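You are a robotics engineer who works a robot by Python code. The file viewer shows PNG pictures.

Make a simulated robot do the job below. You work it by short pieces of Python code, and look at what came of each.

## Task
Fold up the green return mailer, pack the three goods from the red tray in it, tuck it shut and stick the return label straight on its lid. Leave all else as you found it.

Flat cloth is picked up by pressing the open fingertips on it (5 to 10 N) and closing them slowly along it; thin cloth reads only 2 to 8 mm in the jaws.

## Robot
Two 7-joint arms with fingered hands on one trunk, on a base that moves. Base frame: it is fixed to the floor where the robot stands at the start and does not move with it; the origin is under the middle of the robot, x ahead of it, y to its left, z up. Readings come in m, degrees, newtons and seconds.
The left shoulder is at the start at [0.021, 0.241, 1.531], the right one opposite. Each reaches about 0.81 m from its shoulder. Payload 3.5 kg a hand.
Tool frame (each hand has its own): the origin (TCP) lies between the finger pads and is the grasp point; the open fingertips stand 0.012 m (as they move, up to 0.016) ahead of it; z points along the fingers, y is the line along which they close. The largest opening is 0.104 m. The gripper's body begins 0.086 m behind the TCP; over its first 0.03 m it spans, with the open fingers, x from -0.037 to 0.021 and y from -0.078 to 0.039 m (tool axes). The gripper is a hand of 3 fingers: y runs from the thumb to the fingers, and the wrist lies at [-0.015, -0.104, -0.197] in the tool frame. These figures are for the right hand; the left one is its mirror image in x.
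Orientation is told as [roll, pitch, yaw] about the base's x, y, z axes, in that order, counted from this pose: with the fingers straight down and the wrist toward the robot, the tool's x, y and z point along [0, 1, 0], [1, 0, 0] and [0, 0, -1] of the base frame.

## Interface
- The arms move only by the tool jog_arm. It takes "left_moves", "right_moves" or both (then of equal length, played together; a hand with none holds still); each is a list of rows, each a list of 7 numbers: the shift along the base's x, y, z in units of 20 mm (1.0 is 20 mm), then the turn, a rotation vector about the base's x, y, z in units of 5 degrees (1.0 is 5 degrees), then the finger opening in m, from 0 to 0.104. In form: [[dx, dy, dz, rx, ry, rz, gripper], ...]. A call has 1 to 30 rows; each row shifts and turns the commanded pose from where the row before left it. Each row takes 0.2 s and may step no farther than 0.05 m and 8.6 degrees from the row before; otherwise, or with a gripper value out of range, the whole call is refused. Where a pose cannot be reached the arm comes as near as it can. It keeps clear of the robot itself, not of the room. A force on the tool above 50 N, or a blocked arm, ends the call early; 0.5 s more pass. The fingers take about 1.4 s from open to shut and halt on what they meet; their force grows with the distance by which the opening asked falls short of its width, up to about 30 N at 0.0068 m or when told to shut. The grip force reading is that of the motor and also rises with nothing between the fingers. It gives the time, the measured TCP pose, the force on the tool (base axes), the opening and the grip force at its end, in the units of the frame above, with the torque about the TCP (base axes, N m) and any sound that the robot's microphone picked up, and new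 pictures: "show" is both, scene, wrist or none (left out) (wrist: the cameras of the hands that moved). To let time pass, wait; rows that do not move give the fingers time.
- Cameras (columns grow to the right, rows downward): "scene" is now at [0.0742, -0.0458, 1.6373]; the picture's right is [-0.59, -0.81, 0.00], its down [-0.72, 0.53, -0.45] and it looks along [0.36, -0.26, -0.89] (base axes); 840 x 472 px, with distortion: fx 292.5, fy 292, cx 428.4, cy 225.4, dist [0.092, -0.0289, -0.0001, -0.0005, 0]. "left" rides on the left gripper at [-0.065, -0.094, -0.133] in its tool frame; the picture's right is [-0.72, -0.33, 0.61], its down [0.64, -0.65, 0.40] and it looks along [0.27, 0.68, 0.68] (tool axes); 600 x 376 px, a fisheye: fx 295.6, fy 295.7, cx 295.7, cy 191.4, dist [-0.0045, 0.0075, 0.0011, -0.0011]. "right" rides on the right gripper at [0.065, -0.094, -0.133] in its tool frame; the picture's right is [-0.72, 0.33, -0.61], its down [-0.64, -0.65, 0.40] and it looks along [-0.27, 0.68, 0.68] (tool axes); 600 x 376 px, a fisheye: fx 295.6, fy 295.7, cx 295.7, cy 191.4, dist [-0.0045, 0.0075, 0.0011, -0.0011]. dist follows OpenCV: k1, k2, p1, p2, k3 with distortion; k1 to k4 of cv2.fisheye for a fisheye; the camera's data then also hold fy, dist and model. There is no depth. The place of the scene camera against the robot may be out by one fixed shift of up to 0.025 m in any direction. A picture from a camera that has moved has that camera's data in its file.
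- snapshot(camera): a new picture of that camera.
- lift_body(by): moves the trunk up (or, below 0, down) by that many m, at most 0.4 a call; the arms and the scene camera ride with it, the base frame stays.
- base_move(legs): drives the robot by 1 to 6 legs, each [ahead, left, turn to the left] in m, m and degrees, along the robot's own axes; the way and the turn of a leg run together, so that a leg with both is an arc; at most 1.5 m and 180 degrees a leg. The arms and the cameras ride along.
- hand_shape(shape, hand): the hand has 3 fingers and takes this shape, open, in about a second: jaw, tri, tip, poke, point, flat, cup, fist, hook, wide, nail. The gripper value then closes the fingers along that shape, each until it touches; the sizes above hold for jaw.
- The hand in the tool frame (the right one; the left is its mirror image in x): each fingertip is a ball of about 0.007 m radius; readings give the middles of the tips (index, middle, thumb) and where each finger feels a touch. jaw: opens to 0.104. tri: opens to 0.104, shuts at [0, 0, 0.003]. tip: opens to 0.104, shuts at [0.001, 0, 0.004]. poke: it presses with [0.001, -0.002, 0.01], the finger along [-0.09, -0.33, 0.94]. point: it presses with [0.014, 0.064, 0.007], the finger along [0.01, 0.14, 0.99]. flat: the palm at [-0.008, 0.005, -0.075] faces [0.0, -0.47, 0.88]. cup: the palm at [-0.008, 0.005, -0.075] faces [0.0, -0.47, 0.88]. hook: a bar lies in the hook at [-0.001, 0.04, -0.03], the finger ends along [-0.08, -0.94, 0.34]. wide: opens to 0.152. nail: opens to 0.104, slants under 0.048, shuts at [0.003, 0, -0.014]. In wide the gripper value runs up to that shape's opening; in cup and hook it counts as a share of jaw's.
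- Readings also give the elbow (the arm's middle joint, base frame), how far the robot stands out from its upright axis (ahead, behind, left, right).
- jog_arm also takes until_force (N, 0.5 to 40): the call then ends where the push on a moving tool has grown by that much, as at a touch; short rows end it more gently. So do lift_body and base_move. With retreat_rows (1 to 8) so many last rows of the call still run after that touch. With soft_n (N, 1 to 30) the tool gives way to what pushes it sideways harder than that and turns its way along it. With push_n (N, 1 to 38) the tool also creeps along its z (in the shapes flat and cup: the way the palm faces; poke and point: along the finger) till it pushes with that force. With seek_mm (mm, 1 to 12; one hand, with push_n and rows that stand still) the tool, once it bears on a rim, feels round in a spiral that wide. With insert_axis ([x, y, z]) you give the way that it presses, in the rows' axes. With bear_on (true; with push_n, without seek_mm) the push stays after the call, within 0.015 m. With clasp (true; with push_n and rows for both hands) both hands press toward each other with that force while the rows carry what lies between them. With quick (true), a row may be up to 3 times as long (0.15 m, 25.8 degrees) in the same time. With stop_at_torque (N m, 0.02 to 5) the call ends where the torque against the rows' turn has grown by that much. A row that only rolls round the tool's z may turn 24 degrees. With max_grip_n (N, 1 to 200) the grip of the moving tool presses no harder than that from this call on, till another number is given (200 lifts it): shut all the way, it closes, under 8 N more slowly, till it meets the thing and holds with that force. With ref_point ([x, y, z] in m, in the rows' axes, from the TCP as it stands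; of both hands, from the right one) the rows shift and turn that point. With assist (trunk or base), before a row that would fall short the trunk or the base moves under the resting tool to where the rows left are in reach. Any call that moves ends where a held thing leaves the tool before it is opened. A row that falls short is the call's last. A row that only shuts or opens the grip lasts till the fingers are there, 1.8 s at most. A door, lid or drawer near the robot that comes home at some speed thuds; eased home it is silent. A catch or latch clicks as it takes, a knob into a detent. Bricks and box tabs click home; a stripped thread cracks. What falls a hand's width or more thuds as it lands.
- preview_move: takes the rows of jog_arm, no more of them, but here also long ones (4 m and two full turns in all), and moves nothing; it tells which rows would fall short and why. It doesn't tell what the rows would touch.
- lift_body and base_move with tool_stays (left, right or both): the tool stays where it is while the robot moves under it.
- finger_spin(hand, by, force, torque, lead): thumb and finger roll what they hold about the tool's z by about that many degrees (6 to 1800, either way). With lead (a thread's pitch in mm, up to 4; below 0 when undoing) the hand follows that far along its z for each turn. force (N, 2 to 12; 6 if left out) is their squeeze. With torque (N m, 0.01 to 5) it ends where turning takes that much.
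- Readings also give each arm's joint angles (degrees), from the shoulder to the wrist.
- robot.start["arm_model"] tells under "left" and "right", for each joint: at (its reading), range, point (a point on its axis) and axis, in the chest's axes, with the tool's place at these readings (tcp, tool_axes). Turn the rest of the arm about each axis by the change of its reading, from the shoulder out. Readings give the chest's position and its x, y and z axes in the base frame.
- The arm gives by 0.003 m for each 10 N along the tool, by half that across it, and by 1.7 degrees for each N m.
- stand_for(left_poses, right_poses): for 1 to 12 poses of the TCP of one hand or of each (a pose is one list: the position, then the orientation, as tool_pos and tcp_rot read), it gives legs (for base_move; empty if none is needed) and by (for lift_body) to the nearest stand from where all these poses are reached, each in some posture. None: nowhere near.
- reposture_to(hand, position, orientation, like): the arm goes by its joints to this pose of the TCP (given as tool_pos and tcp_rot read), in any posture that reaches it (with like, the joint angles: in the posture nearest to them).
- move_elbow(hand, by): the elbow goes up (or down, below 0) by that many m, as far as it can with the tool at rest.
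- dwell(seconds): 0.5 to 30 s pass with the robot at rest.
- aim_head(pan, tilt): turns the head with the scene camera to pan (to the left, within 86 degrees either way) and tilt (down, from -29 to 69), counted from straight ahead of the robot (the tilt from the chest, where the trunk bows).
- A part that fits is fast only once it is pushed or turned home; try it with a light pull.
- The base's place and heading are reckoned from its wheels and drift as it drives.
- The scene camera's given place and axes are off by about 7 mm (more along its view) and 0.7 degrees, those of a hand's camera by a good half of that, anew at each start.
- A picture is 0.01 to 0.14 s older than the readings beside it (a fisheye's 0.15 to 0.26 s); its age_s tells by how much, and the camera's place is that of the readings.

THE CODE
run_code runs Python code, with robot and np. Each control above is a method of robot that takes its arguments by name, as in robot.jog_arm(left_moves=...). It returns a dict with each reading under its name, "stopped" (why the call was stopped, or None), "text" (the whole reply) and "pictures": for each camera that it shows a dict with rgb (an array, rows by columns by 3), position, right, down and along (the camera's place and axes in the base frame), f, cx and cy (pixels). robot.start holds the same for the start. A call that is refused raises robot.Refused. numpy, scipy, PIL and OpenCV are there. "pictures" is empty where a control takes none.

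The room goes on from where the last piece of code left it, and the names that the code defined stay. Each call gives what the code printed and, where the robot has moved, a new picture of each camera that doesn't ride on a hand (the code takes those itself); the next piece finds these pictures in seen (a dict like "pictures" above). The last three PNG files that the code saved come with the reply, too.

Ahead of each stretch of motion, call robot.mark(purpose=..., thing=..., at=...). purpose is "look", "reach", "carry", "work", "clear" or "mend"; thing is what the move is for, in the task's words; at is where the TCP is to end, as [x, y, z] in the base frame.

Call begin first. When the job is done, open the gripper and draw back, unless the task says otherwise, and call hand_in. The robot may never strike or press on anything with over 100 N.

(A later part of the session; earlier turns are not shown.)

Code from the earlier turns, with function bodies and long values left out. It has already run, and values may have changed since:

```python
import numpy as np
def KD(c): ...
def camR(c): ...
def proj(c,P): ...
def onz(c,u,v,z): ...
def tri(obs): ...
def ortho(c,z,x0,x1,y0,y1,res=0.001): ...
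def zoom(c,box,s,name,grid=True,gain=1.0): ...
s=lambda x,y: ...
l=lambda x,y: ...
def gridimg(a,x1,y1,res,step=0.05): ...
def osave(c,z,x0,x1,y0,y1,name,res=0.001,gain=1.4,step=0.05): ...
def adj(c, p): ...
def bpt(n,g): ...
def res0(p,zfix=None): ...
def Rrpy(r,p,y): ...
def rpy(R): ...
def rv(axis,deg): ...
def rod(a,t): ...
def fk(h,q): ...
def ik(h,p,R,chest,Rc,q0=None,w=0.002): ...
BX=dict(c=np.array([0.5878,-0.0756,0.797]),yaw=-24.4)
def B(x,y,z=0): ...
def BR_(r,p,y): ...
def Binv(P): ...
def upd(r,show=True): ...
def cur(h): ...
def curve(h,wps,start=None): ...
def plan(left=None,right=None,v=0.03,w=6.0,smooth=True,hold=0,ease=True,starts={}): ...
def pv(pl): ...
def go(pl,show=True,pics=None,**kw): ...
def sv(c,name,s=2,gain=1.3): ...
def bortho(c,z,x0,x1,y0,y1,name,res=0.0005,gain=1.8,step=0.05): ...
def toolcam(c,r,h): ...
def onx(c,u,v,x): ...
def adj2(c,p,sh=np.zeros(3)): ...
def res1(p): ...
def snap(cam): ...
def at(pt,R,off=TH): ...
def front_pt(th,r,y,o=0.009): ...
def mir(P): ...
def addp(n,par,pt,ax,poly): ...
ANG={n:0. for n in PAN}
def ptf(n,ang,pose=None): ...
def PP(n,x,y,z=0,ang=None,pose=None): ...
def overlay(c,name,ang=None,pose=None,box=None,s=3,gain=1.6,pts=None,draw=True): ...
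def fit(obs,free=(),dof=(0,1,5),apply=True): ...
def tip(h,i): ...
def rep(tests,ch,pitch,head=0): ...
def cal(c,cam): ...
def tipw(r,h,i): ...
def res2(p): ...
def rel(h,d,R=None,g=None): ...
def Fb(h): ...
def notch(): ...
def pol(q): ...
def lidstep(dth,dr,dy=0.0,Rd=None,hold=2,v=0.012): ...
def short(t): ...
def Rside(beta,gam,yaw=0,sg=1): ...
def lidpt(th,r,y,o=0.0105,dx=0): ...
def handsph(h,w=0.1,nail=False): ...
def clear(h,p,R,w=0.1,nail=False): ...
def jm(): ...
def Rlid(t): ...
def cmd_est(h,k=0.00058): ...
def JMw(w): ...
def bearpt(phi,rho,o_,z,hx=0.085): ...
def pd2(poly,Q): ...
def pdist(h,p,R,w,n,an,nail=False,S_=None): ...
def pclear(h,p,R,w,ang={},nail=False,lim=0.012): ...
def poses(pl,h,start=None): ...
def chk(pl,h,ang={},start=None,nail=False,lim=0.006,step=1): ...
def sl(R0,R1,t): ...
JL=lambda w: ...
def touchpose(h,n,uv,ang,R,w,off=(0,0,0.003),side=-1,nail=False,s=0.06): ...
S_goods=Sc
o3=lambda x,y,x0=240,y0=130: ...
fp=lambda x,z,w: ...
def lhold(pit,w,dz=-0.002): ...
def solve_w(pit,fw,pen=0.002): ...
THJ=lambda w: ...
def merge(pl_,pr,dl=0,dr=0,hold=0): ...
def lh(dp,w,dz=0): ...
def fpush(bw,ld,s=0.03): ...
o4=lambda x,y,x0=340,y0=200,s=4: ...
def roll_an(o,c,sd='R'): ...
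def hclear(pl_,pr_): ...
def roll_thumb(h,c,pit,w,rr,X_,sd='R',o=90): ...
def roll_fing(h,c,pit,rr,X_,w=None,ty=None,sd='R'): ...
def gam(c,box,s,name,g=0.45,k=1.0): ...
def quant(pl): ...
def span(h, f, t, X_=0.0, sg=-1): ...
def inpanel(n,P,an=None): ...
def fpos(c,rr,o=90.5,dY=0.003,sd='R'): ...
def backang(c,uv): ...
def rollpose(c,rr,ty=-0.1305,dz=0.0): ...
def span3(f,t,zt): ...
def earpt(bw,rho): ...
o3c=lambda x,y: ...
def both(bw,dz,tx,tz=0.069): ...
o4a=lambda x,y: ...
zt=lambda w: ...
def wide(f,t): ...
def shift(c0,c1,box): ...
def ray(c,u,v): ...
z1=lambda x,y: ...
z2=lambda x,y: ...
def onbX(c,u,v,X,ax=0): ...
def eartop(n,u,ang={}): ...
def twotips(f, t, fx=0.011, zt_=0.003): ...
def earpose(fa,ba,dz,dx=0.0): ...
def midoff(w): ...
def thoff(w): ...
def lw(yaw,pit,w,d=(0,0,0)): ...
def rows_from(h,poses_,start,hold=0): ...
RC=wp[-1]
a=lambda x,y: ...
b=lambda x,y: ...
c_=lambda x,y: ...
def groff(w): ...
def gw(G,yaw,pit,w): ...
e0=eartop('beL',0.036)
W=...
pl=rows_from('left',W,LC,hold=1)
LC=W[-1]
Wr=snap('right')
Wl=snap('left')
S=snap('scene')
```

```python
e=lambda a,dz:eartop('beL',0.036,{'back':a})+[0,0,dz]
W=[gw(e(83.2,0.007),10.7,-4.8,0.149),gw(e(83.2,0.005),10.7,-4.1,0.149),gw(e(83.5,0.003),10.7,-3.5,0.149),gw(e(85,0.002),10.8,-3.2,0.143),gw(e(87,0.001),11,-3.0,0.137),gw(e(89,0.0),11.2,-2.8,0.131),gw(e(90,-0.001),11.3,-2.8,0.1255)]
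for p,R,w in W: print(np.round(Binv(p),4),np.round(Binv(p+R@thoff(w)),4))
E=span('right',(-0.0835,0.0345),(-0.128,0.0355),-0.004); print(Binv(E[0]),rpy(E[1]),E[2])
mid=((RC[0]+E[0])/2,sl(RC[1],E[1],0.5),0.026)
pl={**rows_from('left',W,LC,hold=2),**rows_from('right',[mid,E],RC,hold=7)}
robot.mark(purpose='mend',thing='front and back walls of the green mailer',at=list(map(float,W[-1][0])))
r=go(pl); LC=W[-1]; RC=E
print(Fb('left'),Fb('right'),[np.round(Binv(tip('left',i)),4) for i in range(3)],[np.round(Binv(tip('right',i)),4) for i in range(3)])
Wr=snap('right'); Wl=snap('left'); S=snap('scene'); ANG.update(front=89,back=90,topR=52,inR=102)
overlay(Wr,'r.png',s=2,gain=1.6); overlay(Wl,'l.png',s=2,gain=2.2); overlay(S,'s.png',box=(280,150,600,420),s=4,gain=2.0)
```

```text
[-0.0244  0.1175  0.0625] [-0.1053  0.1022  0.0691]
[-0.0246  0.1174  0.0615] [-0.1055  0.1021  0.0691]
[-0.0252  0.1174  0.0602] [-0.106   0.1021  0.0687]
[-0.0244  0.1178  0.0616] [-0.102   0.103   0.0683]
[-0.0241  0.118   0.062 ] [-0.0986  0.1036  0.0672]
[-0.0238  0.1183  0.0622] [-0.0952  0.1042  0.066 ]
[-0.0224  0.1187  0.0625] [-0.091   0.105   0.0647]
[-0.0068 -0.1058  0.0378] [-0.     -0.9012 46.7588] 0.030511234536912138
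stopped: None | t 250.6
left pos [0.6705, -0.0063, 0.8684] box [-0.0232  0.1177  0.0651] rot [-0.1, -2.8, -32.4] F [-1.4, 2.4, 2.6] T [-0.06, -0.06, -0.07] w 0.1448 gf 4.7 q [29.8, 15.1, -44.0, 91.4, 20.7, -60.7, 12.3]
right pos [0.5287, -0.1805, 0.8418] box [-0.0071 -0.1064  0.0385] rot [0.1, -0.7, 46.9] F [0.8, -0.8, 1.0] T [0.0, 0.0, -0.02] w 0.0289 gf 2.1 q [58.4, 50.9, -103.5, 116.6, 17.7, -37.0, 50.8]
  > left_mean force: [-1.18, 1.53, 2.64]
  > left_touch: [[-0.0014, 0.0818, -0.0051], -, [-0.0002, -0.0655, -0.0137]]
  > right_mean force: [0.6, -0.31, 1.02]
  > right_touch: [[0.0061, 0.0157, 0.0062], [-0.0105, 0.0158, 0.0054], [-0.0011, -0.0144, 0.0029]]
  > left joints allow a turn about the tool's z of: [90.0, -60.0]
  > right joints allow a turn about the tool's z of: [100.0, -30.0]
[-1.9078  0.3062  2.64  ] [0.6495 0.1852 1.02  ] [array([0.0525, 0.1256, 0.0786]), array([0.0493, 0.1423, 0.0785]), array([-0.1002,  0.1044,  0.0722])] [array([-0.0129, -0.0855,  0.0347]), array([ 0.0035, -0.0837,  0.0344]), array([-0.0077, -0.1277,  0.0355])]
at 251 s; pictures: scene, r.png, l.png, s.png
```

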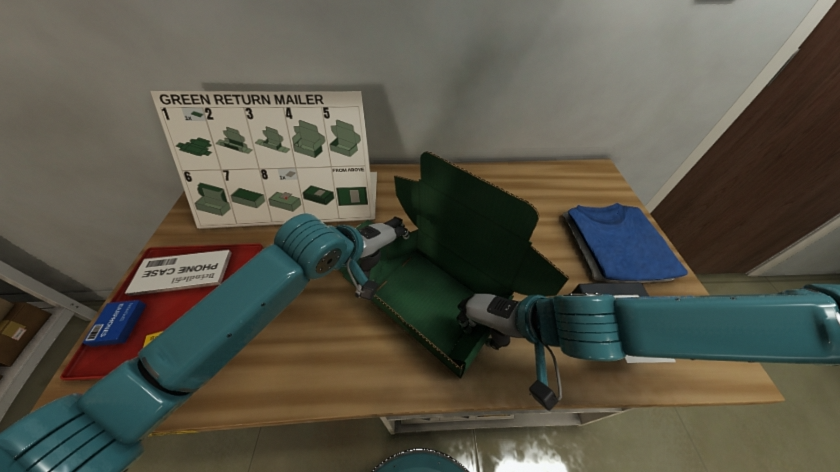

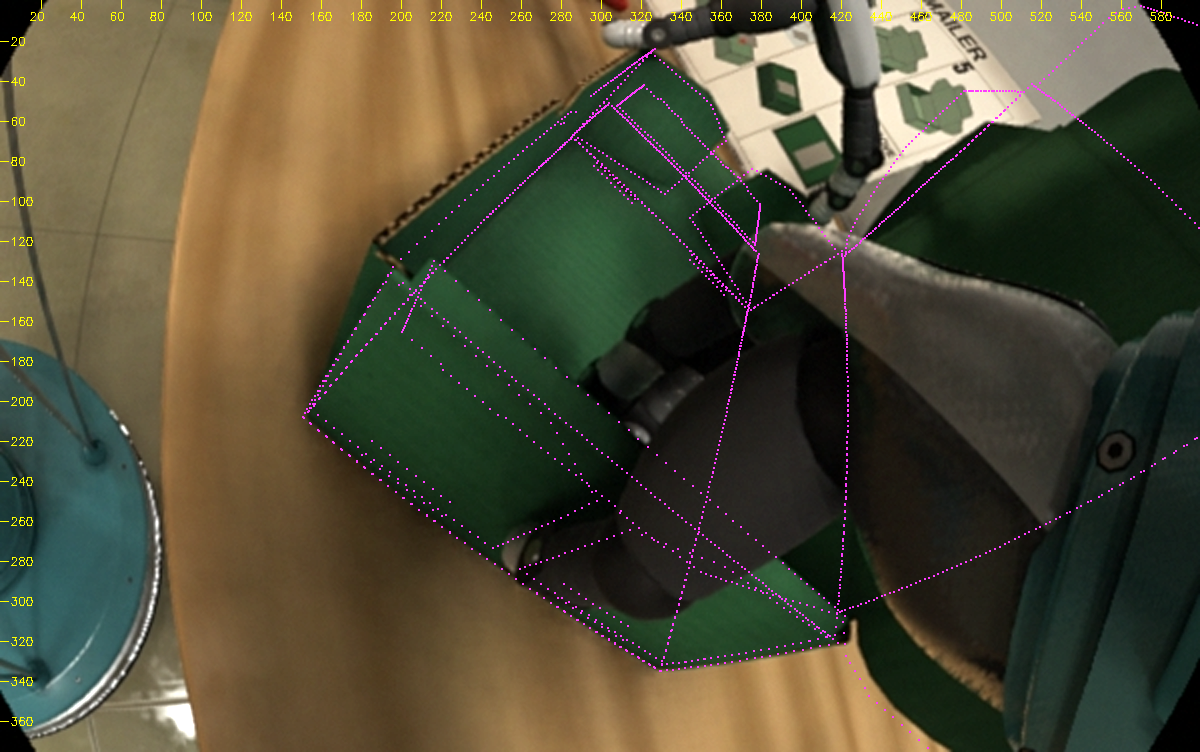

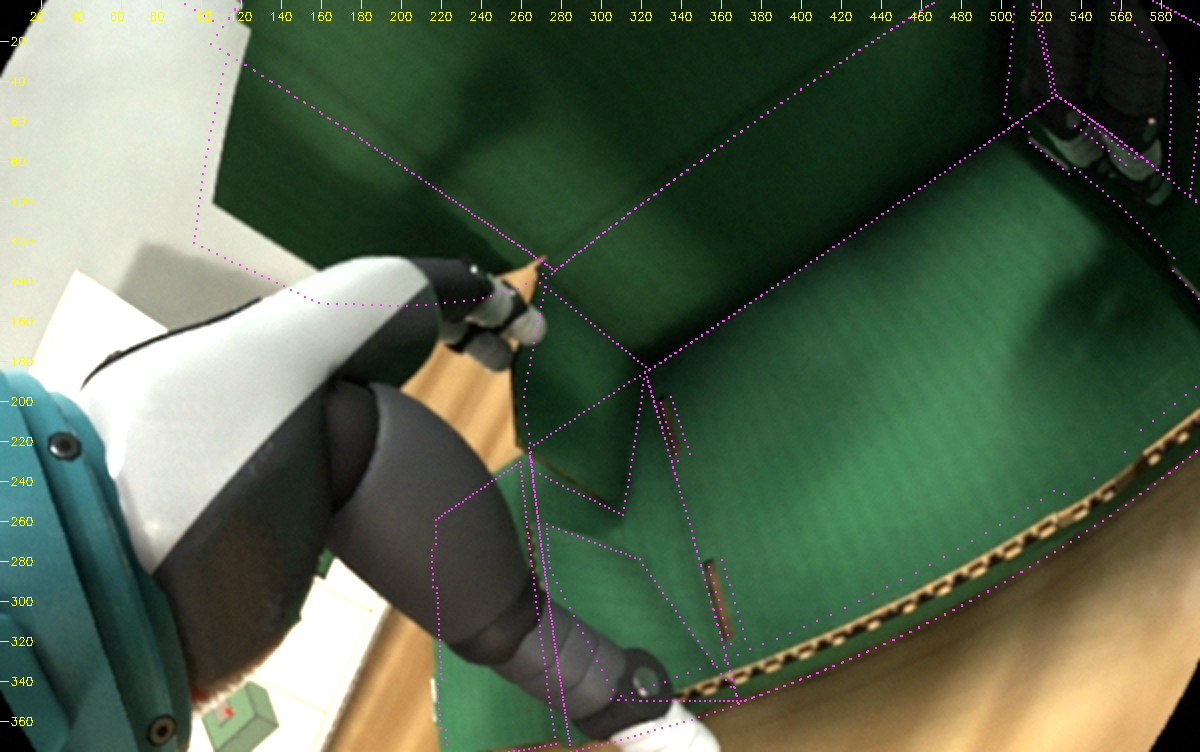

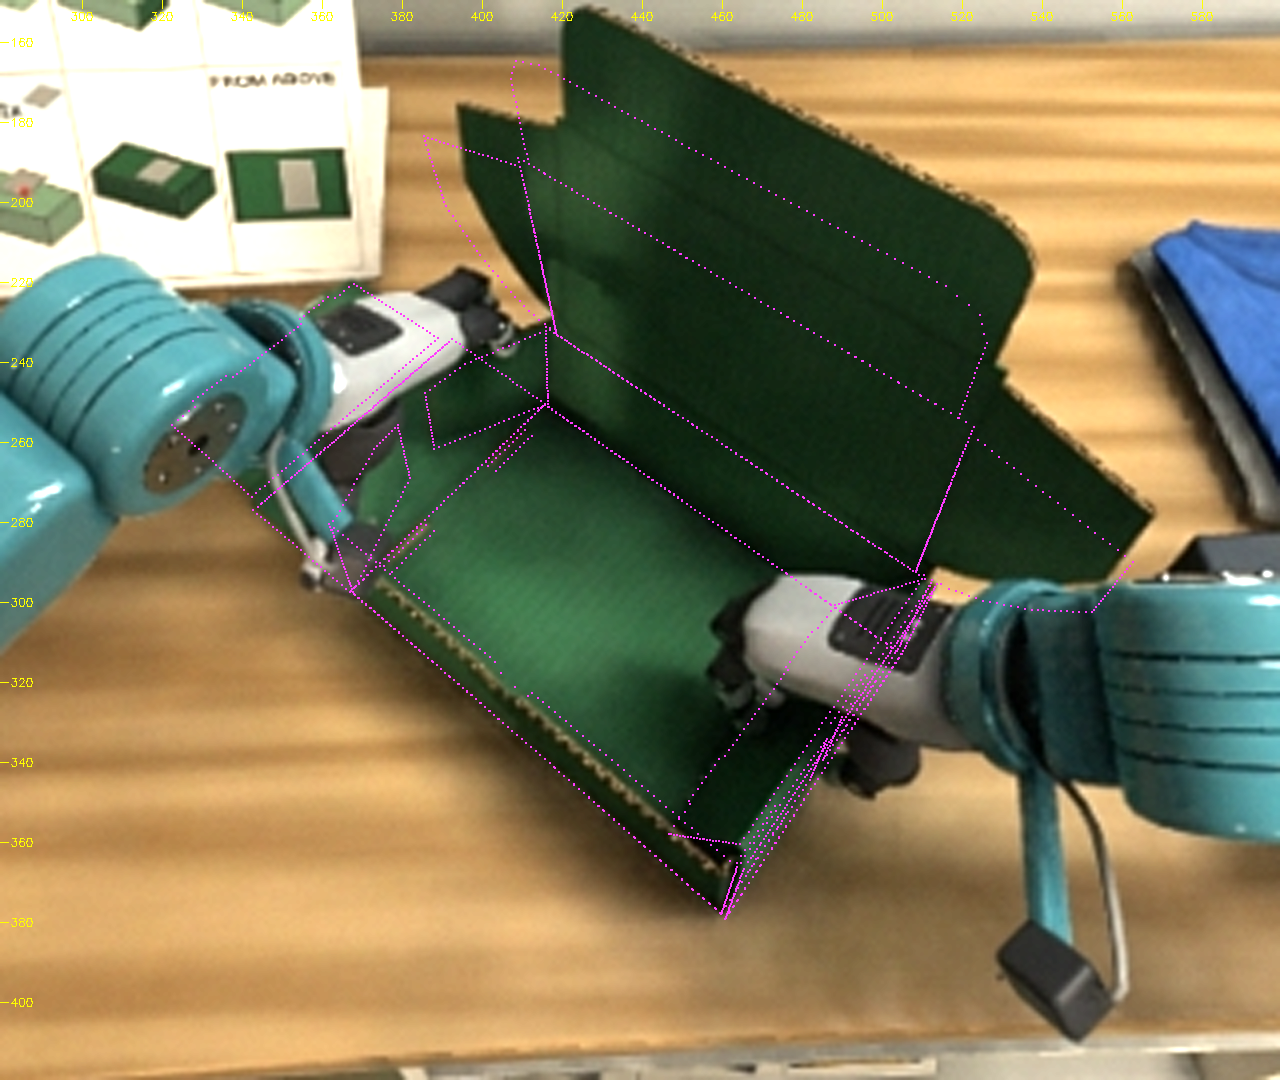

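```python
E=span('right',(-0.0765,0.038),(-0.1275,0.038),-0.004); print(Binv(E[0]),rpy(E[1]),E[2])
pl={**rows_from('left',[LC],LC,hold=4),**rows_from('right',[E],RC,hold=4)}
r=go(pl); RC=E
print(Fb('left'),Fb('right'),[np.round(Binv(tip('left',i)),4) for i in range(3)],[np.round(Binv(tip('right',i)),4) for i in range(3)])
Wr=snap('right'); Wl=snap('left'); S=snap('scene')
overlay(Wr,'r.png',s=2,gain=1.6); overlay(Wl,'l.png',s=2,gain=2.2)
```

```text
[-0.0068 -0.1021  0.0408] [ 0.     -1.9092 46.7588] 0.037000000000000005
stopped: None | t 251.9
left pos [0.6705, -0.0063, 0.8684] box [-0.0232  0.1177  0.0651] rot [-0.1, -2.9, -32.4] F [-0.9, 1.5, 2.6] T [-0.01, -0.06, -0.04] w 0.1448 gf 5.0 q [29.8, 15.1, -44.0, 91.4, 20.8, -60.7, 12.3]
right pos [0.5321, -0.1793, 0.8437] box [-0.0055 -0.1032  0.0404] rot [0.1, -1.8, 46.8] F [0.7, 0.1, 0.9] T [0.05, -0.01, -0.03] w 0.0384 gf 0.1 q [57.8, 51.1, -102.7, 116.8, 16.5, -36.7, 51.3]
  > left_mean force: [-0.53, 1.28, 2.99]
  > left_touch: [[-0.0019, 0.0824, -0.0047], -, [-0.0005, -0.0646, -0.0131]]
  > right_mean force: [-0.27, 0.01, 0.3]
  > right_touch: [[0.0067, 0.0209, 0.0086], -, [-0.0001, -0.0181, 0.0026]]
  > left joints allow a turn about the tool's z of: [90.0, -60.0]
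  > right joints allow a turn about the tool's z of: [100.0, -40.0]
[-1.263   0.5694  2.99  ] [-0.2035 -0.1777  0.3   ] [array([0.0525, 0.1256, 0.0788]), array([0.0493, 0.1423, 0.0786]), array([-0.1002,  0.1044,  0.0721])] [array([-0.011 , -0.0778,  0.0374]), array([ 0.0057, -0.0775,  0.0373]), array([-0.0056, -0.1291,  0.037 ])]
at 252 s; pictures: scene, r.png, l.png
```

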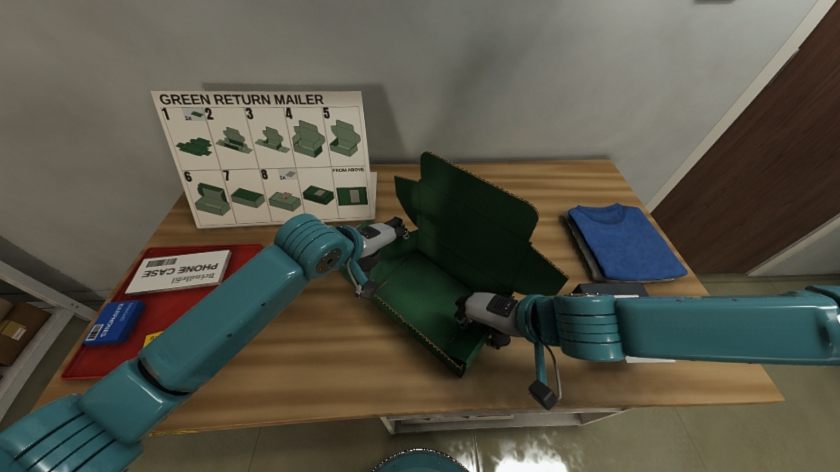

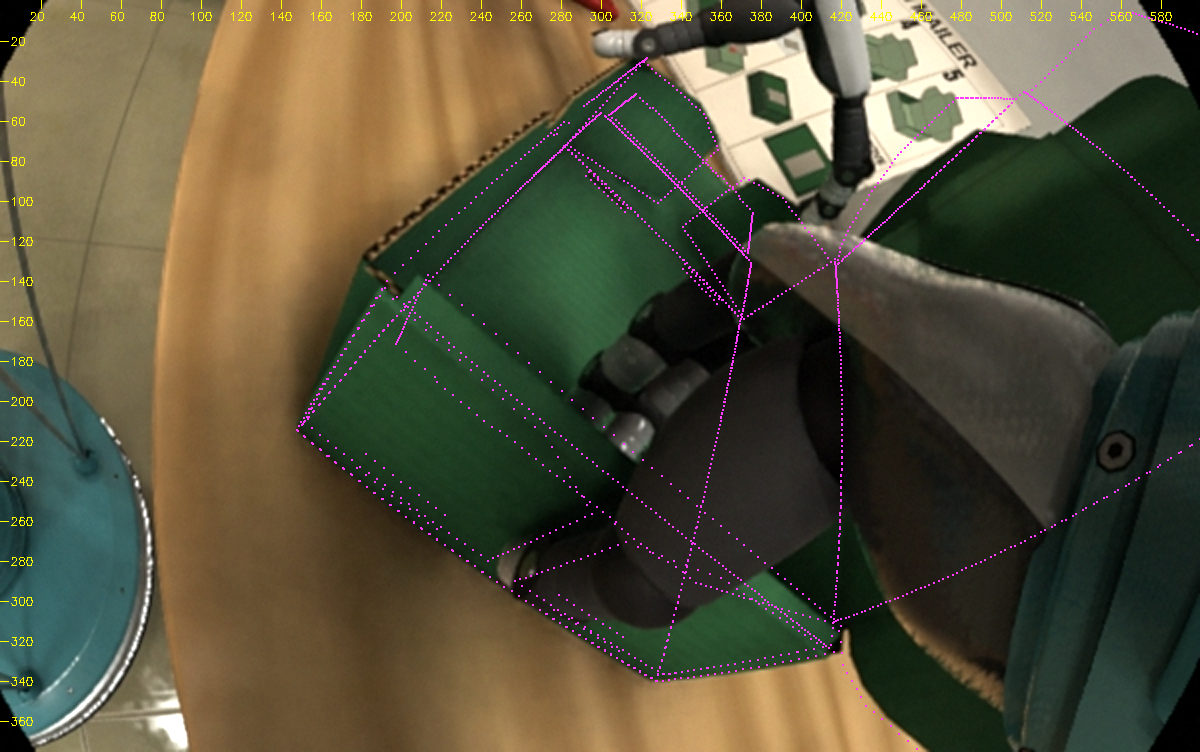

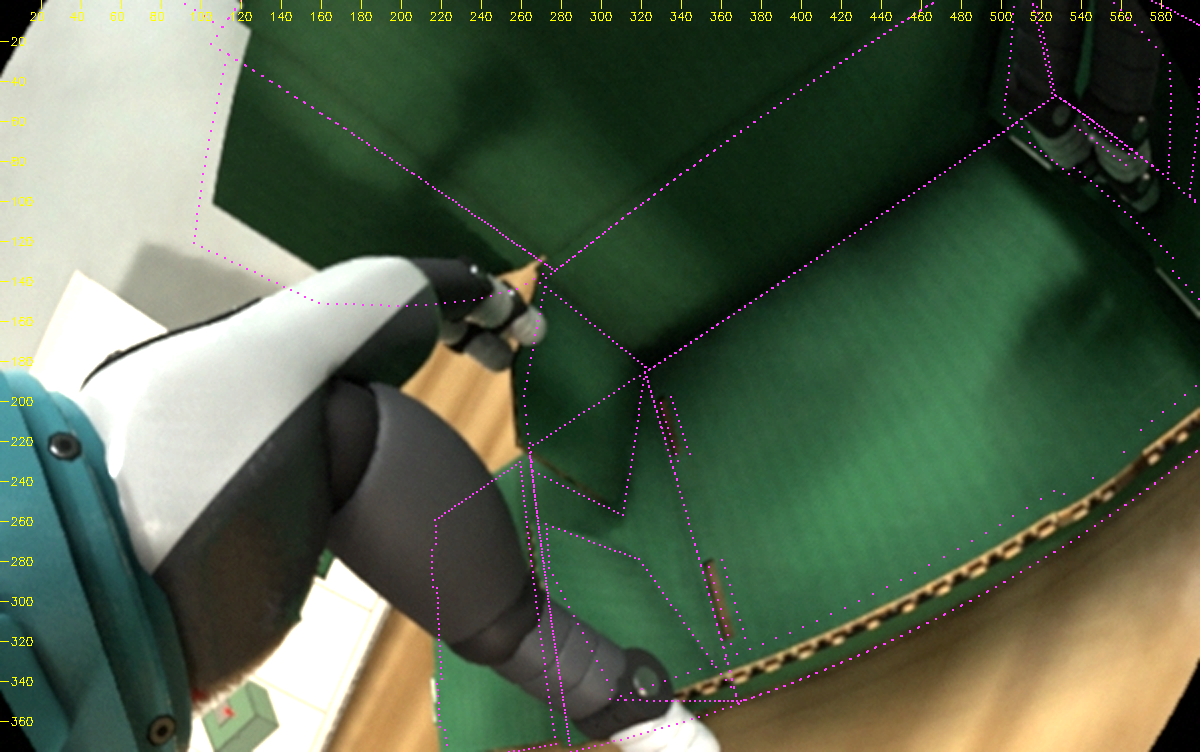

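```python
print(Binv(LC[0]+LC[1]@groff(0.1448)))
W=[gw(e(85,0.002),11.3,-2.0,0.146),gw(e(87.5,0.0),11.3,-1.3,0.146),gw(e(90,-0.0015),11.3,-1.2,0.146)]
for p,R,w in W: print(np.round(Binv(p),4),np.round(Binv(p+R@thoff(w)),4))
r=go(rows_from('left',W,LC,hold=2)); LC=W[-1]
print(Fb('left'),Fb('right'),[np.round(Binv(tip('left',i)),4) for i in range(3)],[np.round(Binv(tip('right',i)),4) for i in range(3)])
Wr=snap('right'); Wl=snap('left'); S=snap('scene'); ANG.update(front=83)
overlay(Wr,'r.png',s=2,gain=1.6); overlay(Wl,'l.png',s=2,gain=2.2)
```

```text
[0.0554 0.1368 0.077 ]
[-0.026   0.1168  0.062 ] [-0.1048  0.101   0.0715]
[-0.0293  0.1167  0.0598] [-0.108   0.101   0.0702]
[-0.0325  0.1167  0.0571] [-0.1112  0.101   0.0677]
stopped: None | t 253.4
left pos [0.6644, -0.0019, 0.8638] box [-0.0306  0.1167  0.0605] rot [-0.1, -2.1, -32.0] F [-0.6, 1.2, 4.8] T [-0.25, -0.34, -0.02] w 0.1472 gf 0.0 q [28.8, 15.7, -44.0, 92.5, 20.4, -61.6, 12.9]
right pos [0.5319, -0.1794, 0.8436] box [-0.0056 -0.1034  0.0403] rot [0.1, -1.7, 47.0] F [0.0, 0.2, 0.8] T [0.05, -0.02, 0.0] w 0.0365 gf 0.1 q [57.8, 51.1, -102.7, 116.8, 16.5, -36.7, 51.3]
  > left_mean force: [-0.4, 0.61, 4.15]
  > left_touch: [[-0.0028, 0.0864, -0.0088], [0.0057, 0.0777, -0.0091], -]
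  > right_mean force: [0.23, -0.38, 1.24]
  > right_touch: [[0.006, 0.0188, 0.0073], [-0.011, 0.0201, 0.0071], [0.0003, -0.0177, 0.0028]]
  > left joints allow a turn about the tool's z of: [100.0, -60.0]
[-0.7093  0.1703  4.15  ] [ 0.4279 -0.1193  1.24  ] [array([0.0499, 0.1267, 0.0767]), array([0.0465, 0.1428, 0.0745]), array([-0.1108,  0.1009,  0.0711])] [array([-0.0122, -0.0785,  0.0371]), array([ 0.0055, -0.0776,  0.0371]), array([-0.0056, -0.1284,  0.0365])]
at 253 s; pictures: scene, r.png, l.png
```

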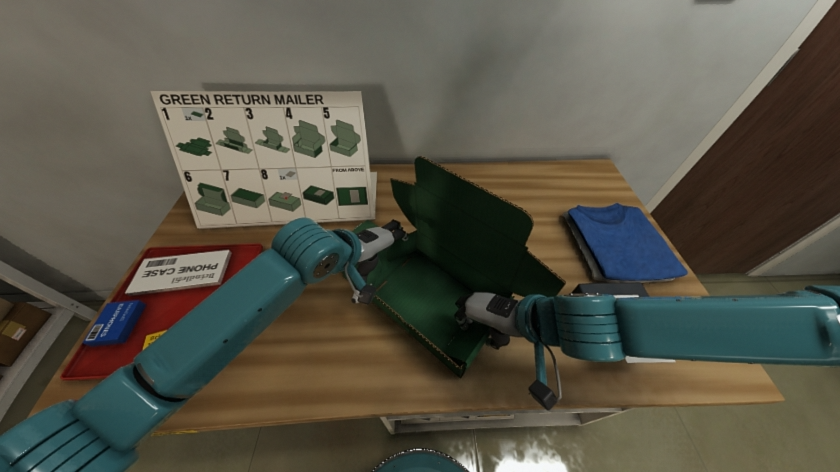

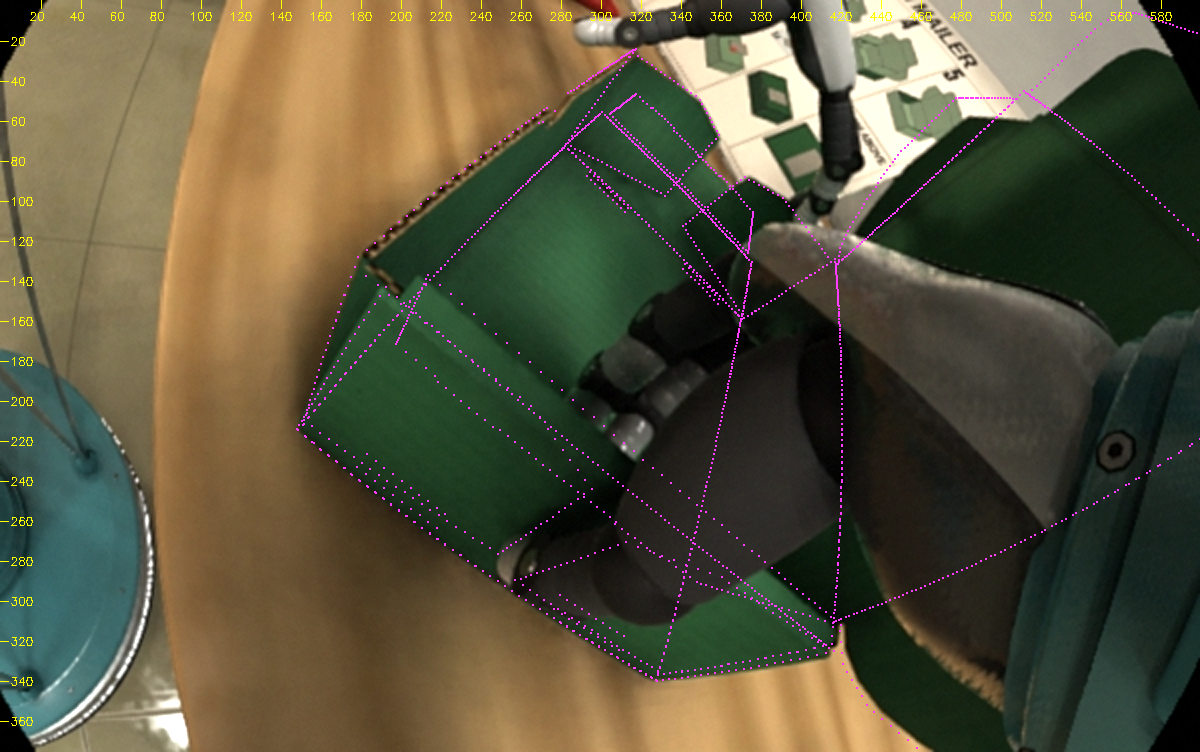

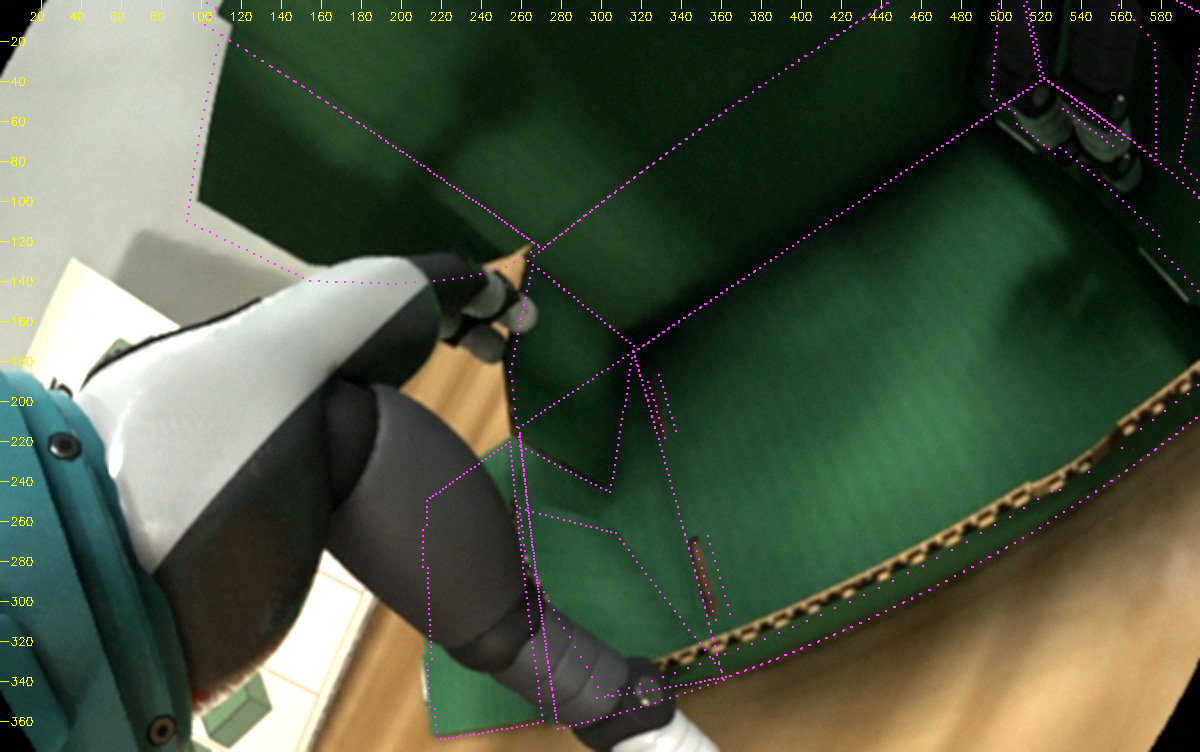

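```python
G=e(90,-0.003)+[-0.002,0,0]
W=[gw(G+[0.001,0,0.001],11.3,-1.0,0.140),gw(G,11.3,-1.5,0.134),gw(G,11.3,-2.5,0.128),gw(G,11.3,-3.3,0.1225)]
for p,R,w in W: print(np.round(Binv(p),4),np.round(Binv(p+R@thoff(w)),4))
r=go(rows_from('left',W,LC,hold=2)); LC=W[-1]
print(Fb('left'),Fb('right'),[np.round(Binv(tip('left',i)),4) for i in range(3)],[np.round(Binv(tip('right',i)),4) for i in range(3)])
Wr=snap('right'); Wl=snap('left'); S=snap('scene'); ANG.update(front=89)
overlay(Wr,'r.png',s=2,gain=1.6); overlay(Wl,'l.png',s=2,gain=2.2)
```

```text
[-0.0306  0.1173  0.0592] [-0.1063  0.1022  0.0678]
[-0.0286  0.1179  0.0594] [-0.1014  0.1034  0.0656]
[-0.0256  0.1185  0.0601] [-0.0954  0.1045  0.0633]
[-0.0229  0.119   0.061 ] [-0.09    0.1056  0.0616]
stopped: None | t 255.1
left pos [0.6718, -0.0064, 0.8689] box [-0.0222  0.1185  0.0656] rot [0.0, -4.3, -32.0] F [-2.5, 2.5, 8.7] T [-0.32, -0.54, 0.03] w 0.1294 gf 13.3 q [29.0, 15.2, -43.7, 91.8, 19.7, -59.5, 12.9]
right pos [0.5308, -0.1785, 0.8447] box [-0.007  -0.1035  0.0414] rot [0.1, -1.8, 47.0] F [0.2, 0.5, 0.7] T [0.01, -0.02, 0.01] w 0.0385 gf 0.0 q [57.8, 51.1, -102.7, 116.8, 16.5, -36.6, 51.3]
  > left_mean force: [-2.4, 2.08, 6.47]
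  > left_touch: [[-0.0008, 0.0744, 0.0009], [0.0083, 0.0667, 0.0005], [-0.0015, -0.0554, -0.0077]]
  > right_mean force: [0.11, -0.51, 0.46]
  > right_touch: [[0.0047, 0.0205, 0.007], [-0.0112, 0.02, 0.0064], [-0.0004, -0.0177, 0.002]]
  > left joints allow a turn about the tool's z of: [100.0, -60.0]
[-3.1733 -0.1289  6.47  ] [ 0.4295 -0.2962  0.46  ] [array([0.0442, 0.1266, 0.0746]), array([0.0428, 0.1418, 0.0746]), array([-0.0843,  0.1067,  0.0627])] [array([-0.012 , -0.0787,  0.0394]), array([ 0.0041, -0.0777,  0.0383]), array([-0.0069, -0.1286,  0.0384])]
at 256 s; pictures: scene, r.png, l.png
```

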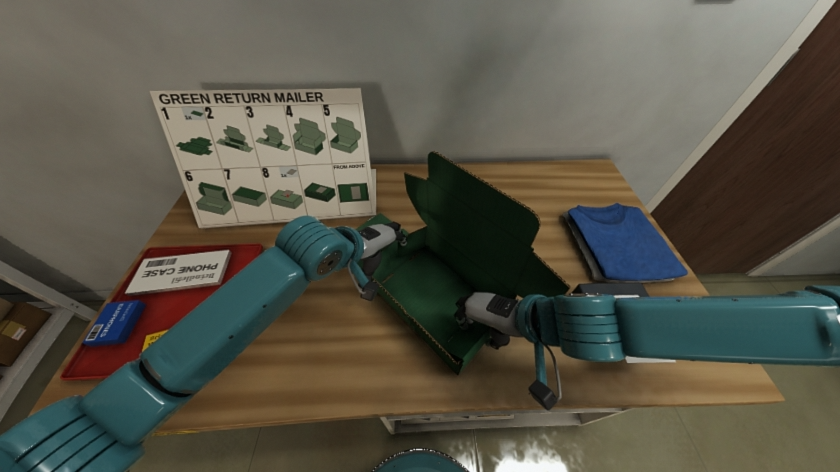

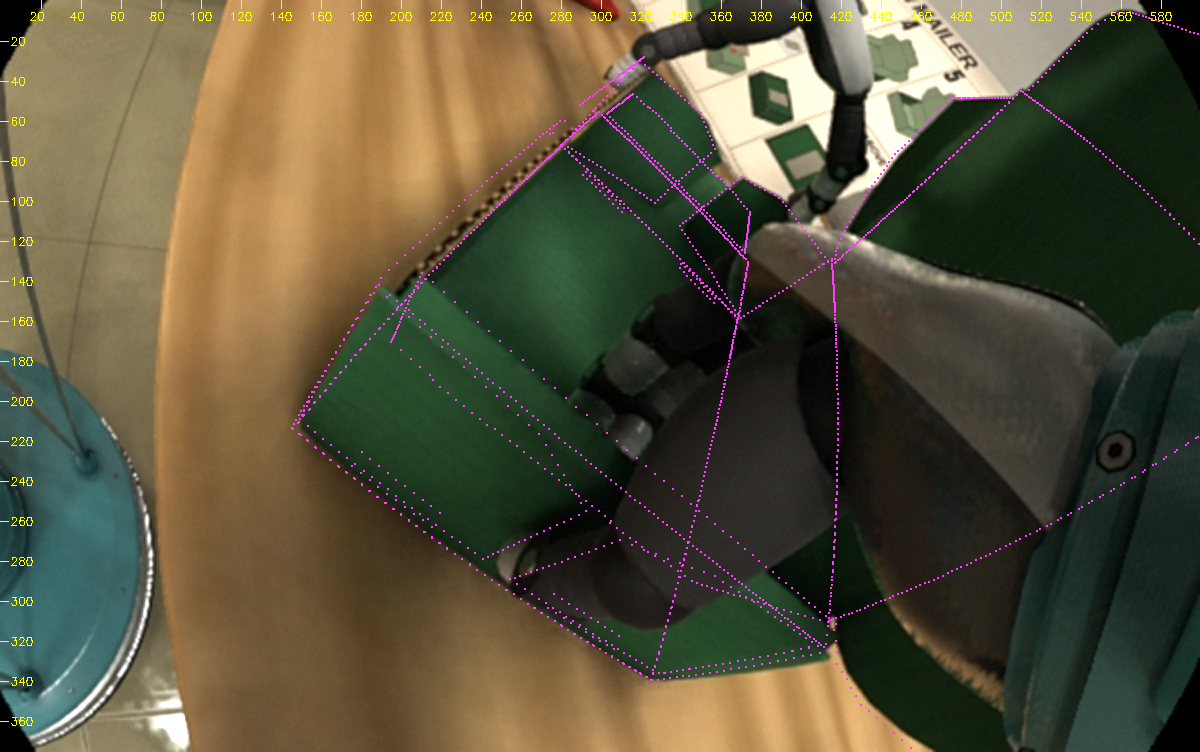

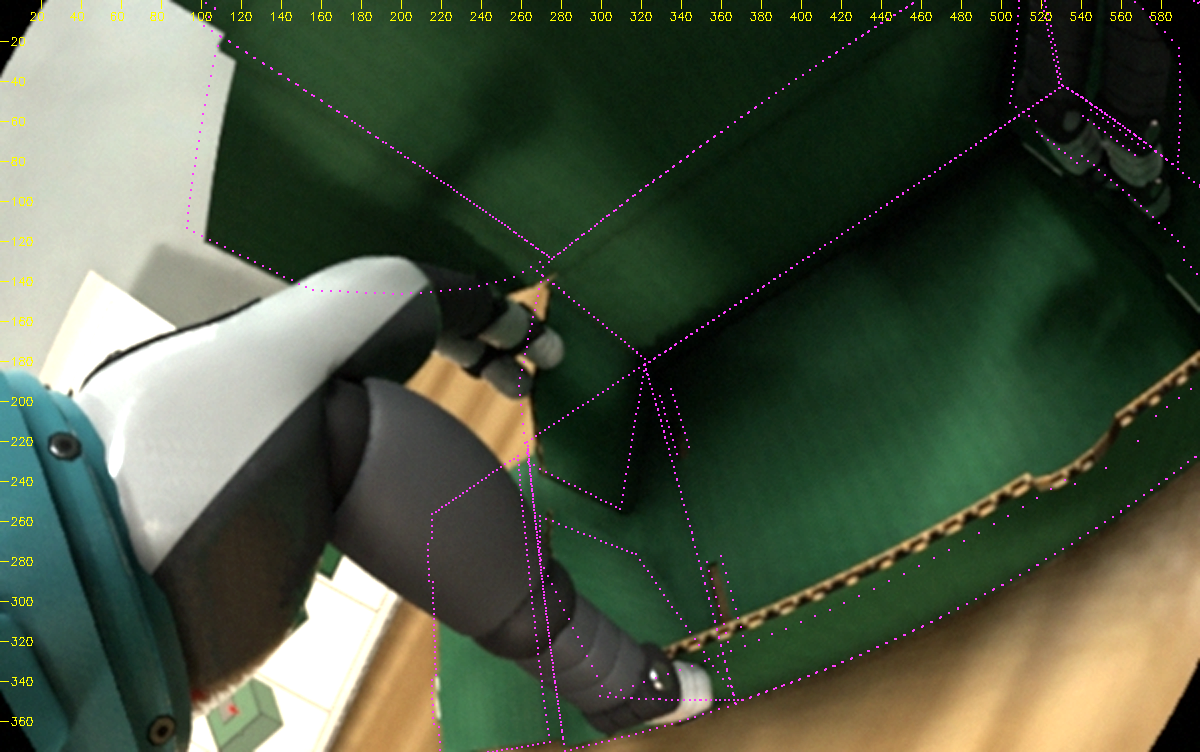

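```python
Wr=snap('right'); Wl=snap('left'); S=snap('scene')
overlay(Wr,'r.png',s=2,gain=1.6,draw=False); overlay(Wl,'l.png',s=2,gain=2.2,draw=False); overlay(S,'s.png',box=(280,150,600,420),s=4,gain=2.0)
x=robot.snapshot(camera='scene'); print({k:v for k,v in x.items() if k not in('pictures','text')}.keys())
```

```text
dict_keys(['stopped', 'taken'])
at 257 s; pictures: r.png, l.png, s.png
```

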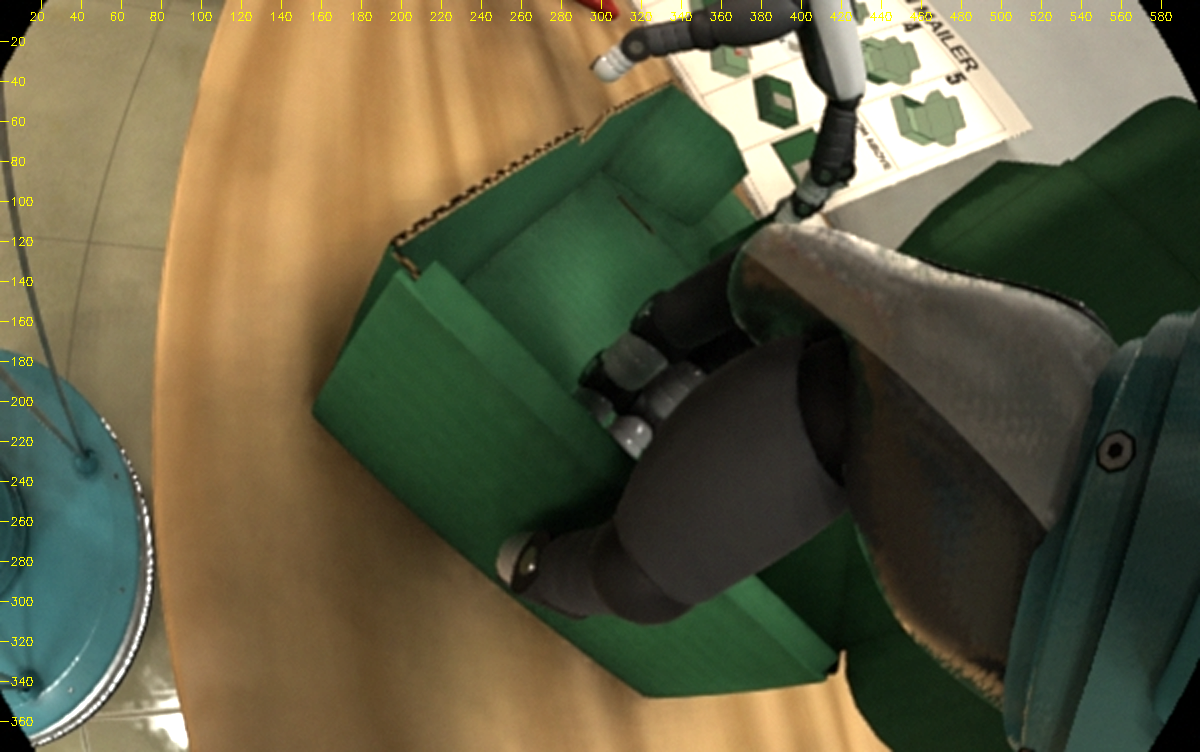

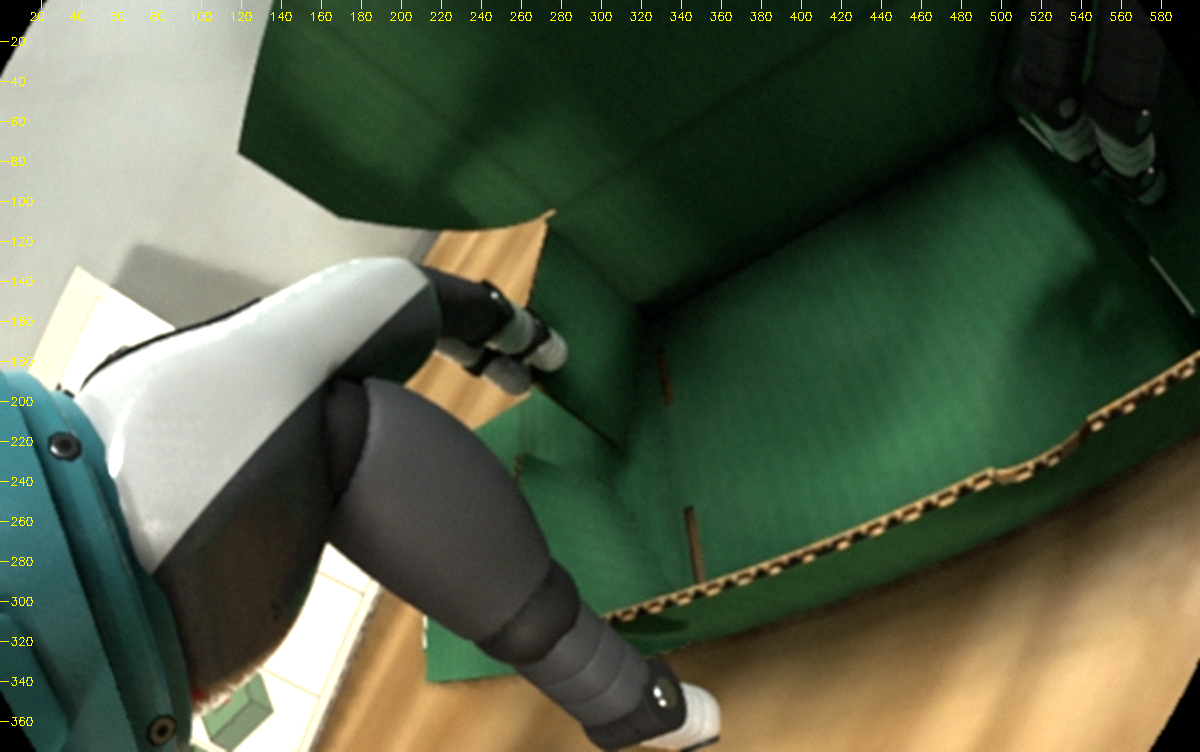

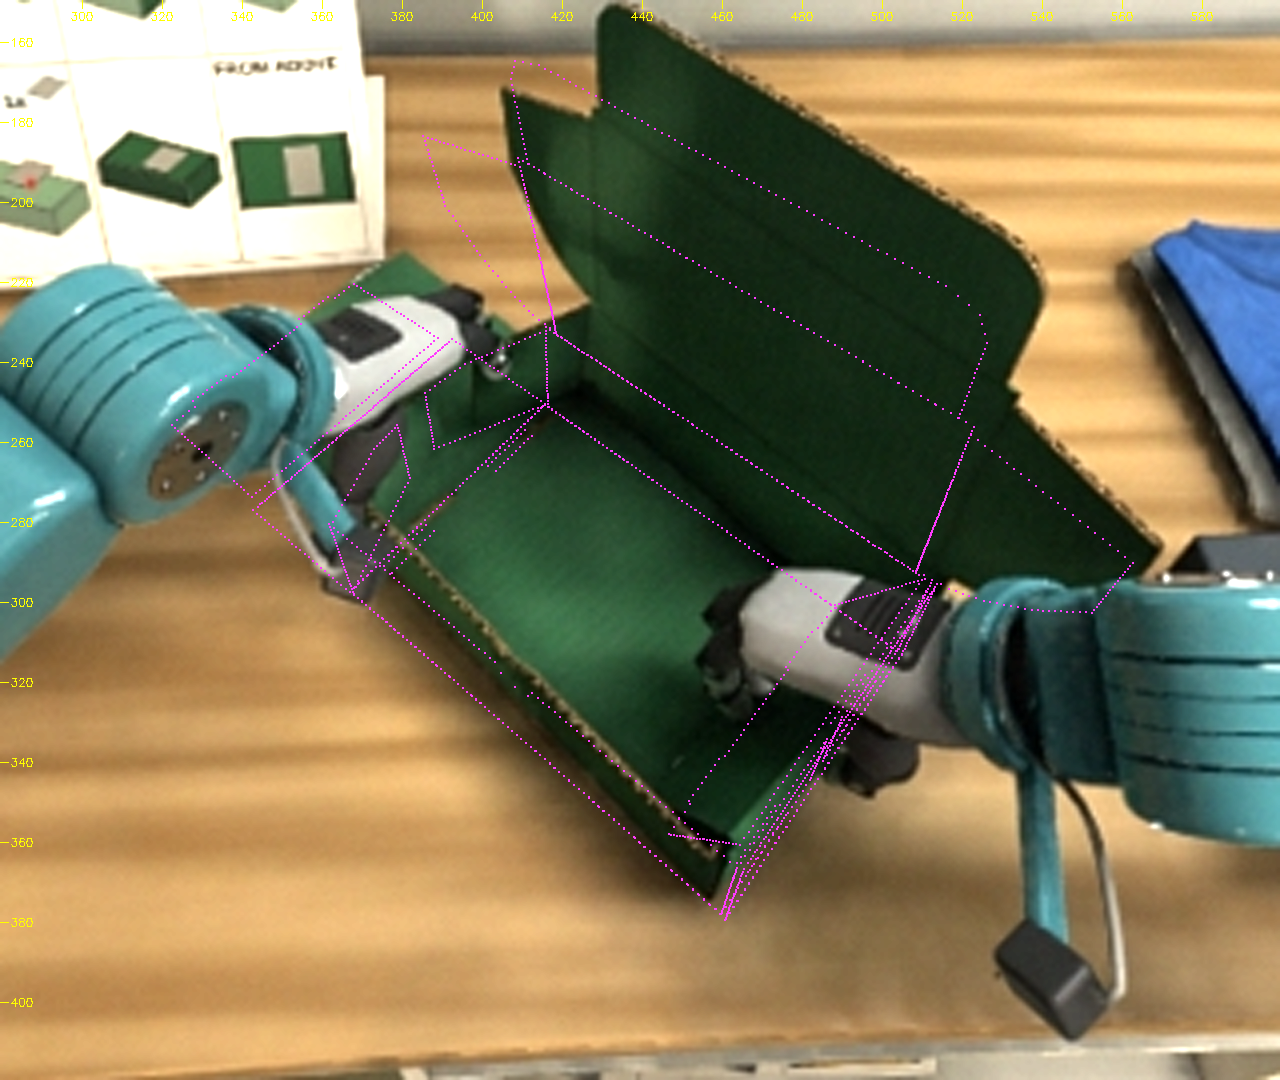

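```python
r=upd(robot.dwell(seconds=0.5))
h=lambda x,y:(x/2-.25,y/2-.25)
BX['c']=B(0.014,0,0); BX['yaw']-=5; ANG.update(front=83,back=83.5)
fit([(Wl,'sbL',*h(666,378)),(Wl,'sfL',*h(695,547)),(Wl,'eb0L',*h(617,444)),(Wl,'ftL',*h(239,152)),(Wr,'sfL',*h(636,214)),(Wr,('outR',-0.079,-0.1215),*h(315,412)),(Wr,('outR',0.079,-0.1215),*h(645,695)),(Wr,'fwR',*h(396,243)),(Wr,'fwL',*h(672,85)),(Wr,'efL',*h(747,172)),(Wr,'ef0L',*h(695,224)),(S,'ibL',*c_(404,255)),(S,'eb0L',*c_(472,424)),(S,'ftL',*c_(503,90)),(S,'ftR',*c_(1161,550))],free=['beL','feL','front','back','lid'])
print([np.round(Binv(tip('left',i)),4) for i in range(3)],[np.round(Binv(tip('right',i)),4) for i in range(3)],[inpanel('beL',tip('left',i)) for i in range(2)])
overlay(Wl,'l.png',s=2,gain=2.2); overlay(Wr,'r.png',s=2,gain=1.6)
for nm,bx in [('boardL',(160,95,260,220)),('boardR',(290,110,372,200)),('door',(690,20,800,150))]: print(nm,shift(S_goods,S,bx))
```

```text
stopped: None | t 257.1
left pos [0.6732, -0.0051, 0.8648] box [-0.022   0.1204  0.0615] rot [0.0, -2.9, -32.0] F [0.3, 0.7, -0.3] T [0.01, 0.01, -0.02] w 0.124 gf 0.0 q [29.5, 14.9, -44.0, 90.9, 20.2, -60.3, 12.6]
right pos [0.5309, -0.1783, 0.8446] box [-0.007  -0.1033  0.0413] rot [0.1, -1.8, 46.8] F [0.4, 0.8, 0.4] T [0.01, -0.01, -0.05] w 0.0369 gf 0.1 q [57.8, 51.1, -102.7, 116.8, 16.5, -36.7, 51.3]
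  > left_mean force: [0.0, -0.01, -0.02]
  > left_touch: [[-0.0022, 0.0756, 0.0009], [0.006, 0.0659, -0.0002], -]
  > right_mean force: [-0.1, -0.28, 0.35]
  > right_touch: [[0.0056, 0.0197, 0.0068], -, [-0.0015, -0.0179, 0.0019]]
pose [-0.0013  0.0014  0.      0.      0.     -0.7721] {'beL': np.float64(75.2), 'feL': np.float64(68.2), 'front': np.float64(85.6), 'back': np.float64(83.1), 'lid': np.float64(11.4)}
res [[-1.5, -1.6], [-0.8, -2.1], [-0.2, -0.2], [-1.8, -0.1], [-0.9, 0.8], [-1.9, -2.0], [1.7, -0.5], [-0.7, 0.7], [0.5, -2.5], [-0.8, -0.4], [-3.8, 0.8], [0.5, -0.5], [0.8, 0.2], [-0.3, 0.4], [0.4, -0.9]]
{'c': array([ 0.6172, -0.1156,  0.8033]), 'yaw': np.float64(-49.013325152040764)}
[array([0.0209, 0.1296, 0.0688]), array([0.0168, 0.1457, 0.0667]), array([-0.1136,  0.095 ,  0.062 ])] [array([-0.0178, -0.082 ,  0.0385]), array([-0.0005, -0.0796,  0.0387]), array([-0.0067, -0.1312,  0.0383])] [array([0.1399, 0.1849, 0.0064]), array([ 0.1374,  0.1928, -0.0081])]
boardL [ 1.2  -2.31]
boardR [ 1.58 -8.2 ]
door [0.84 0.48]
at 257 s; pictures: scene, l.png, r.png
```

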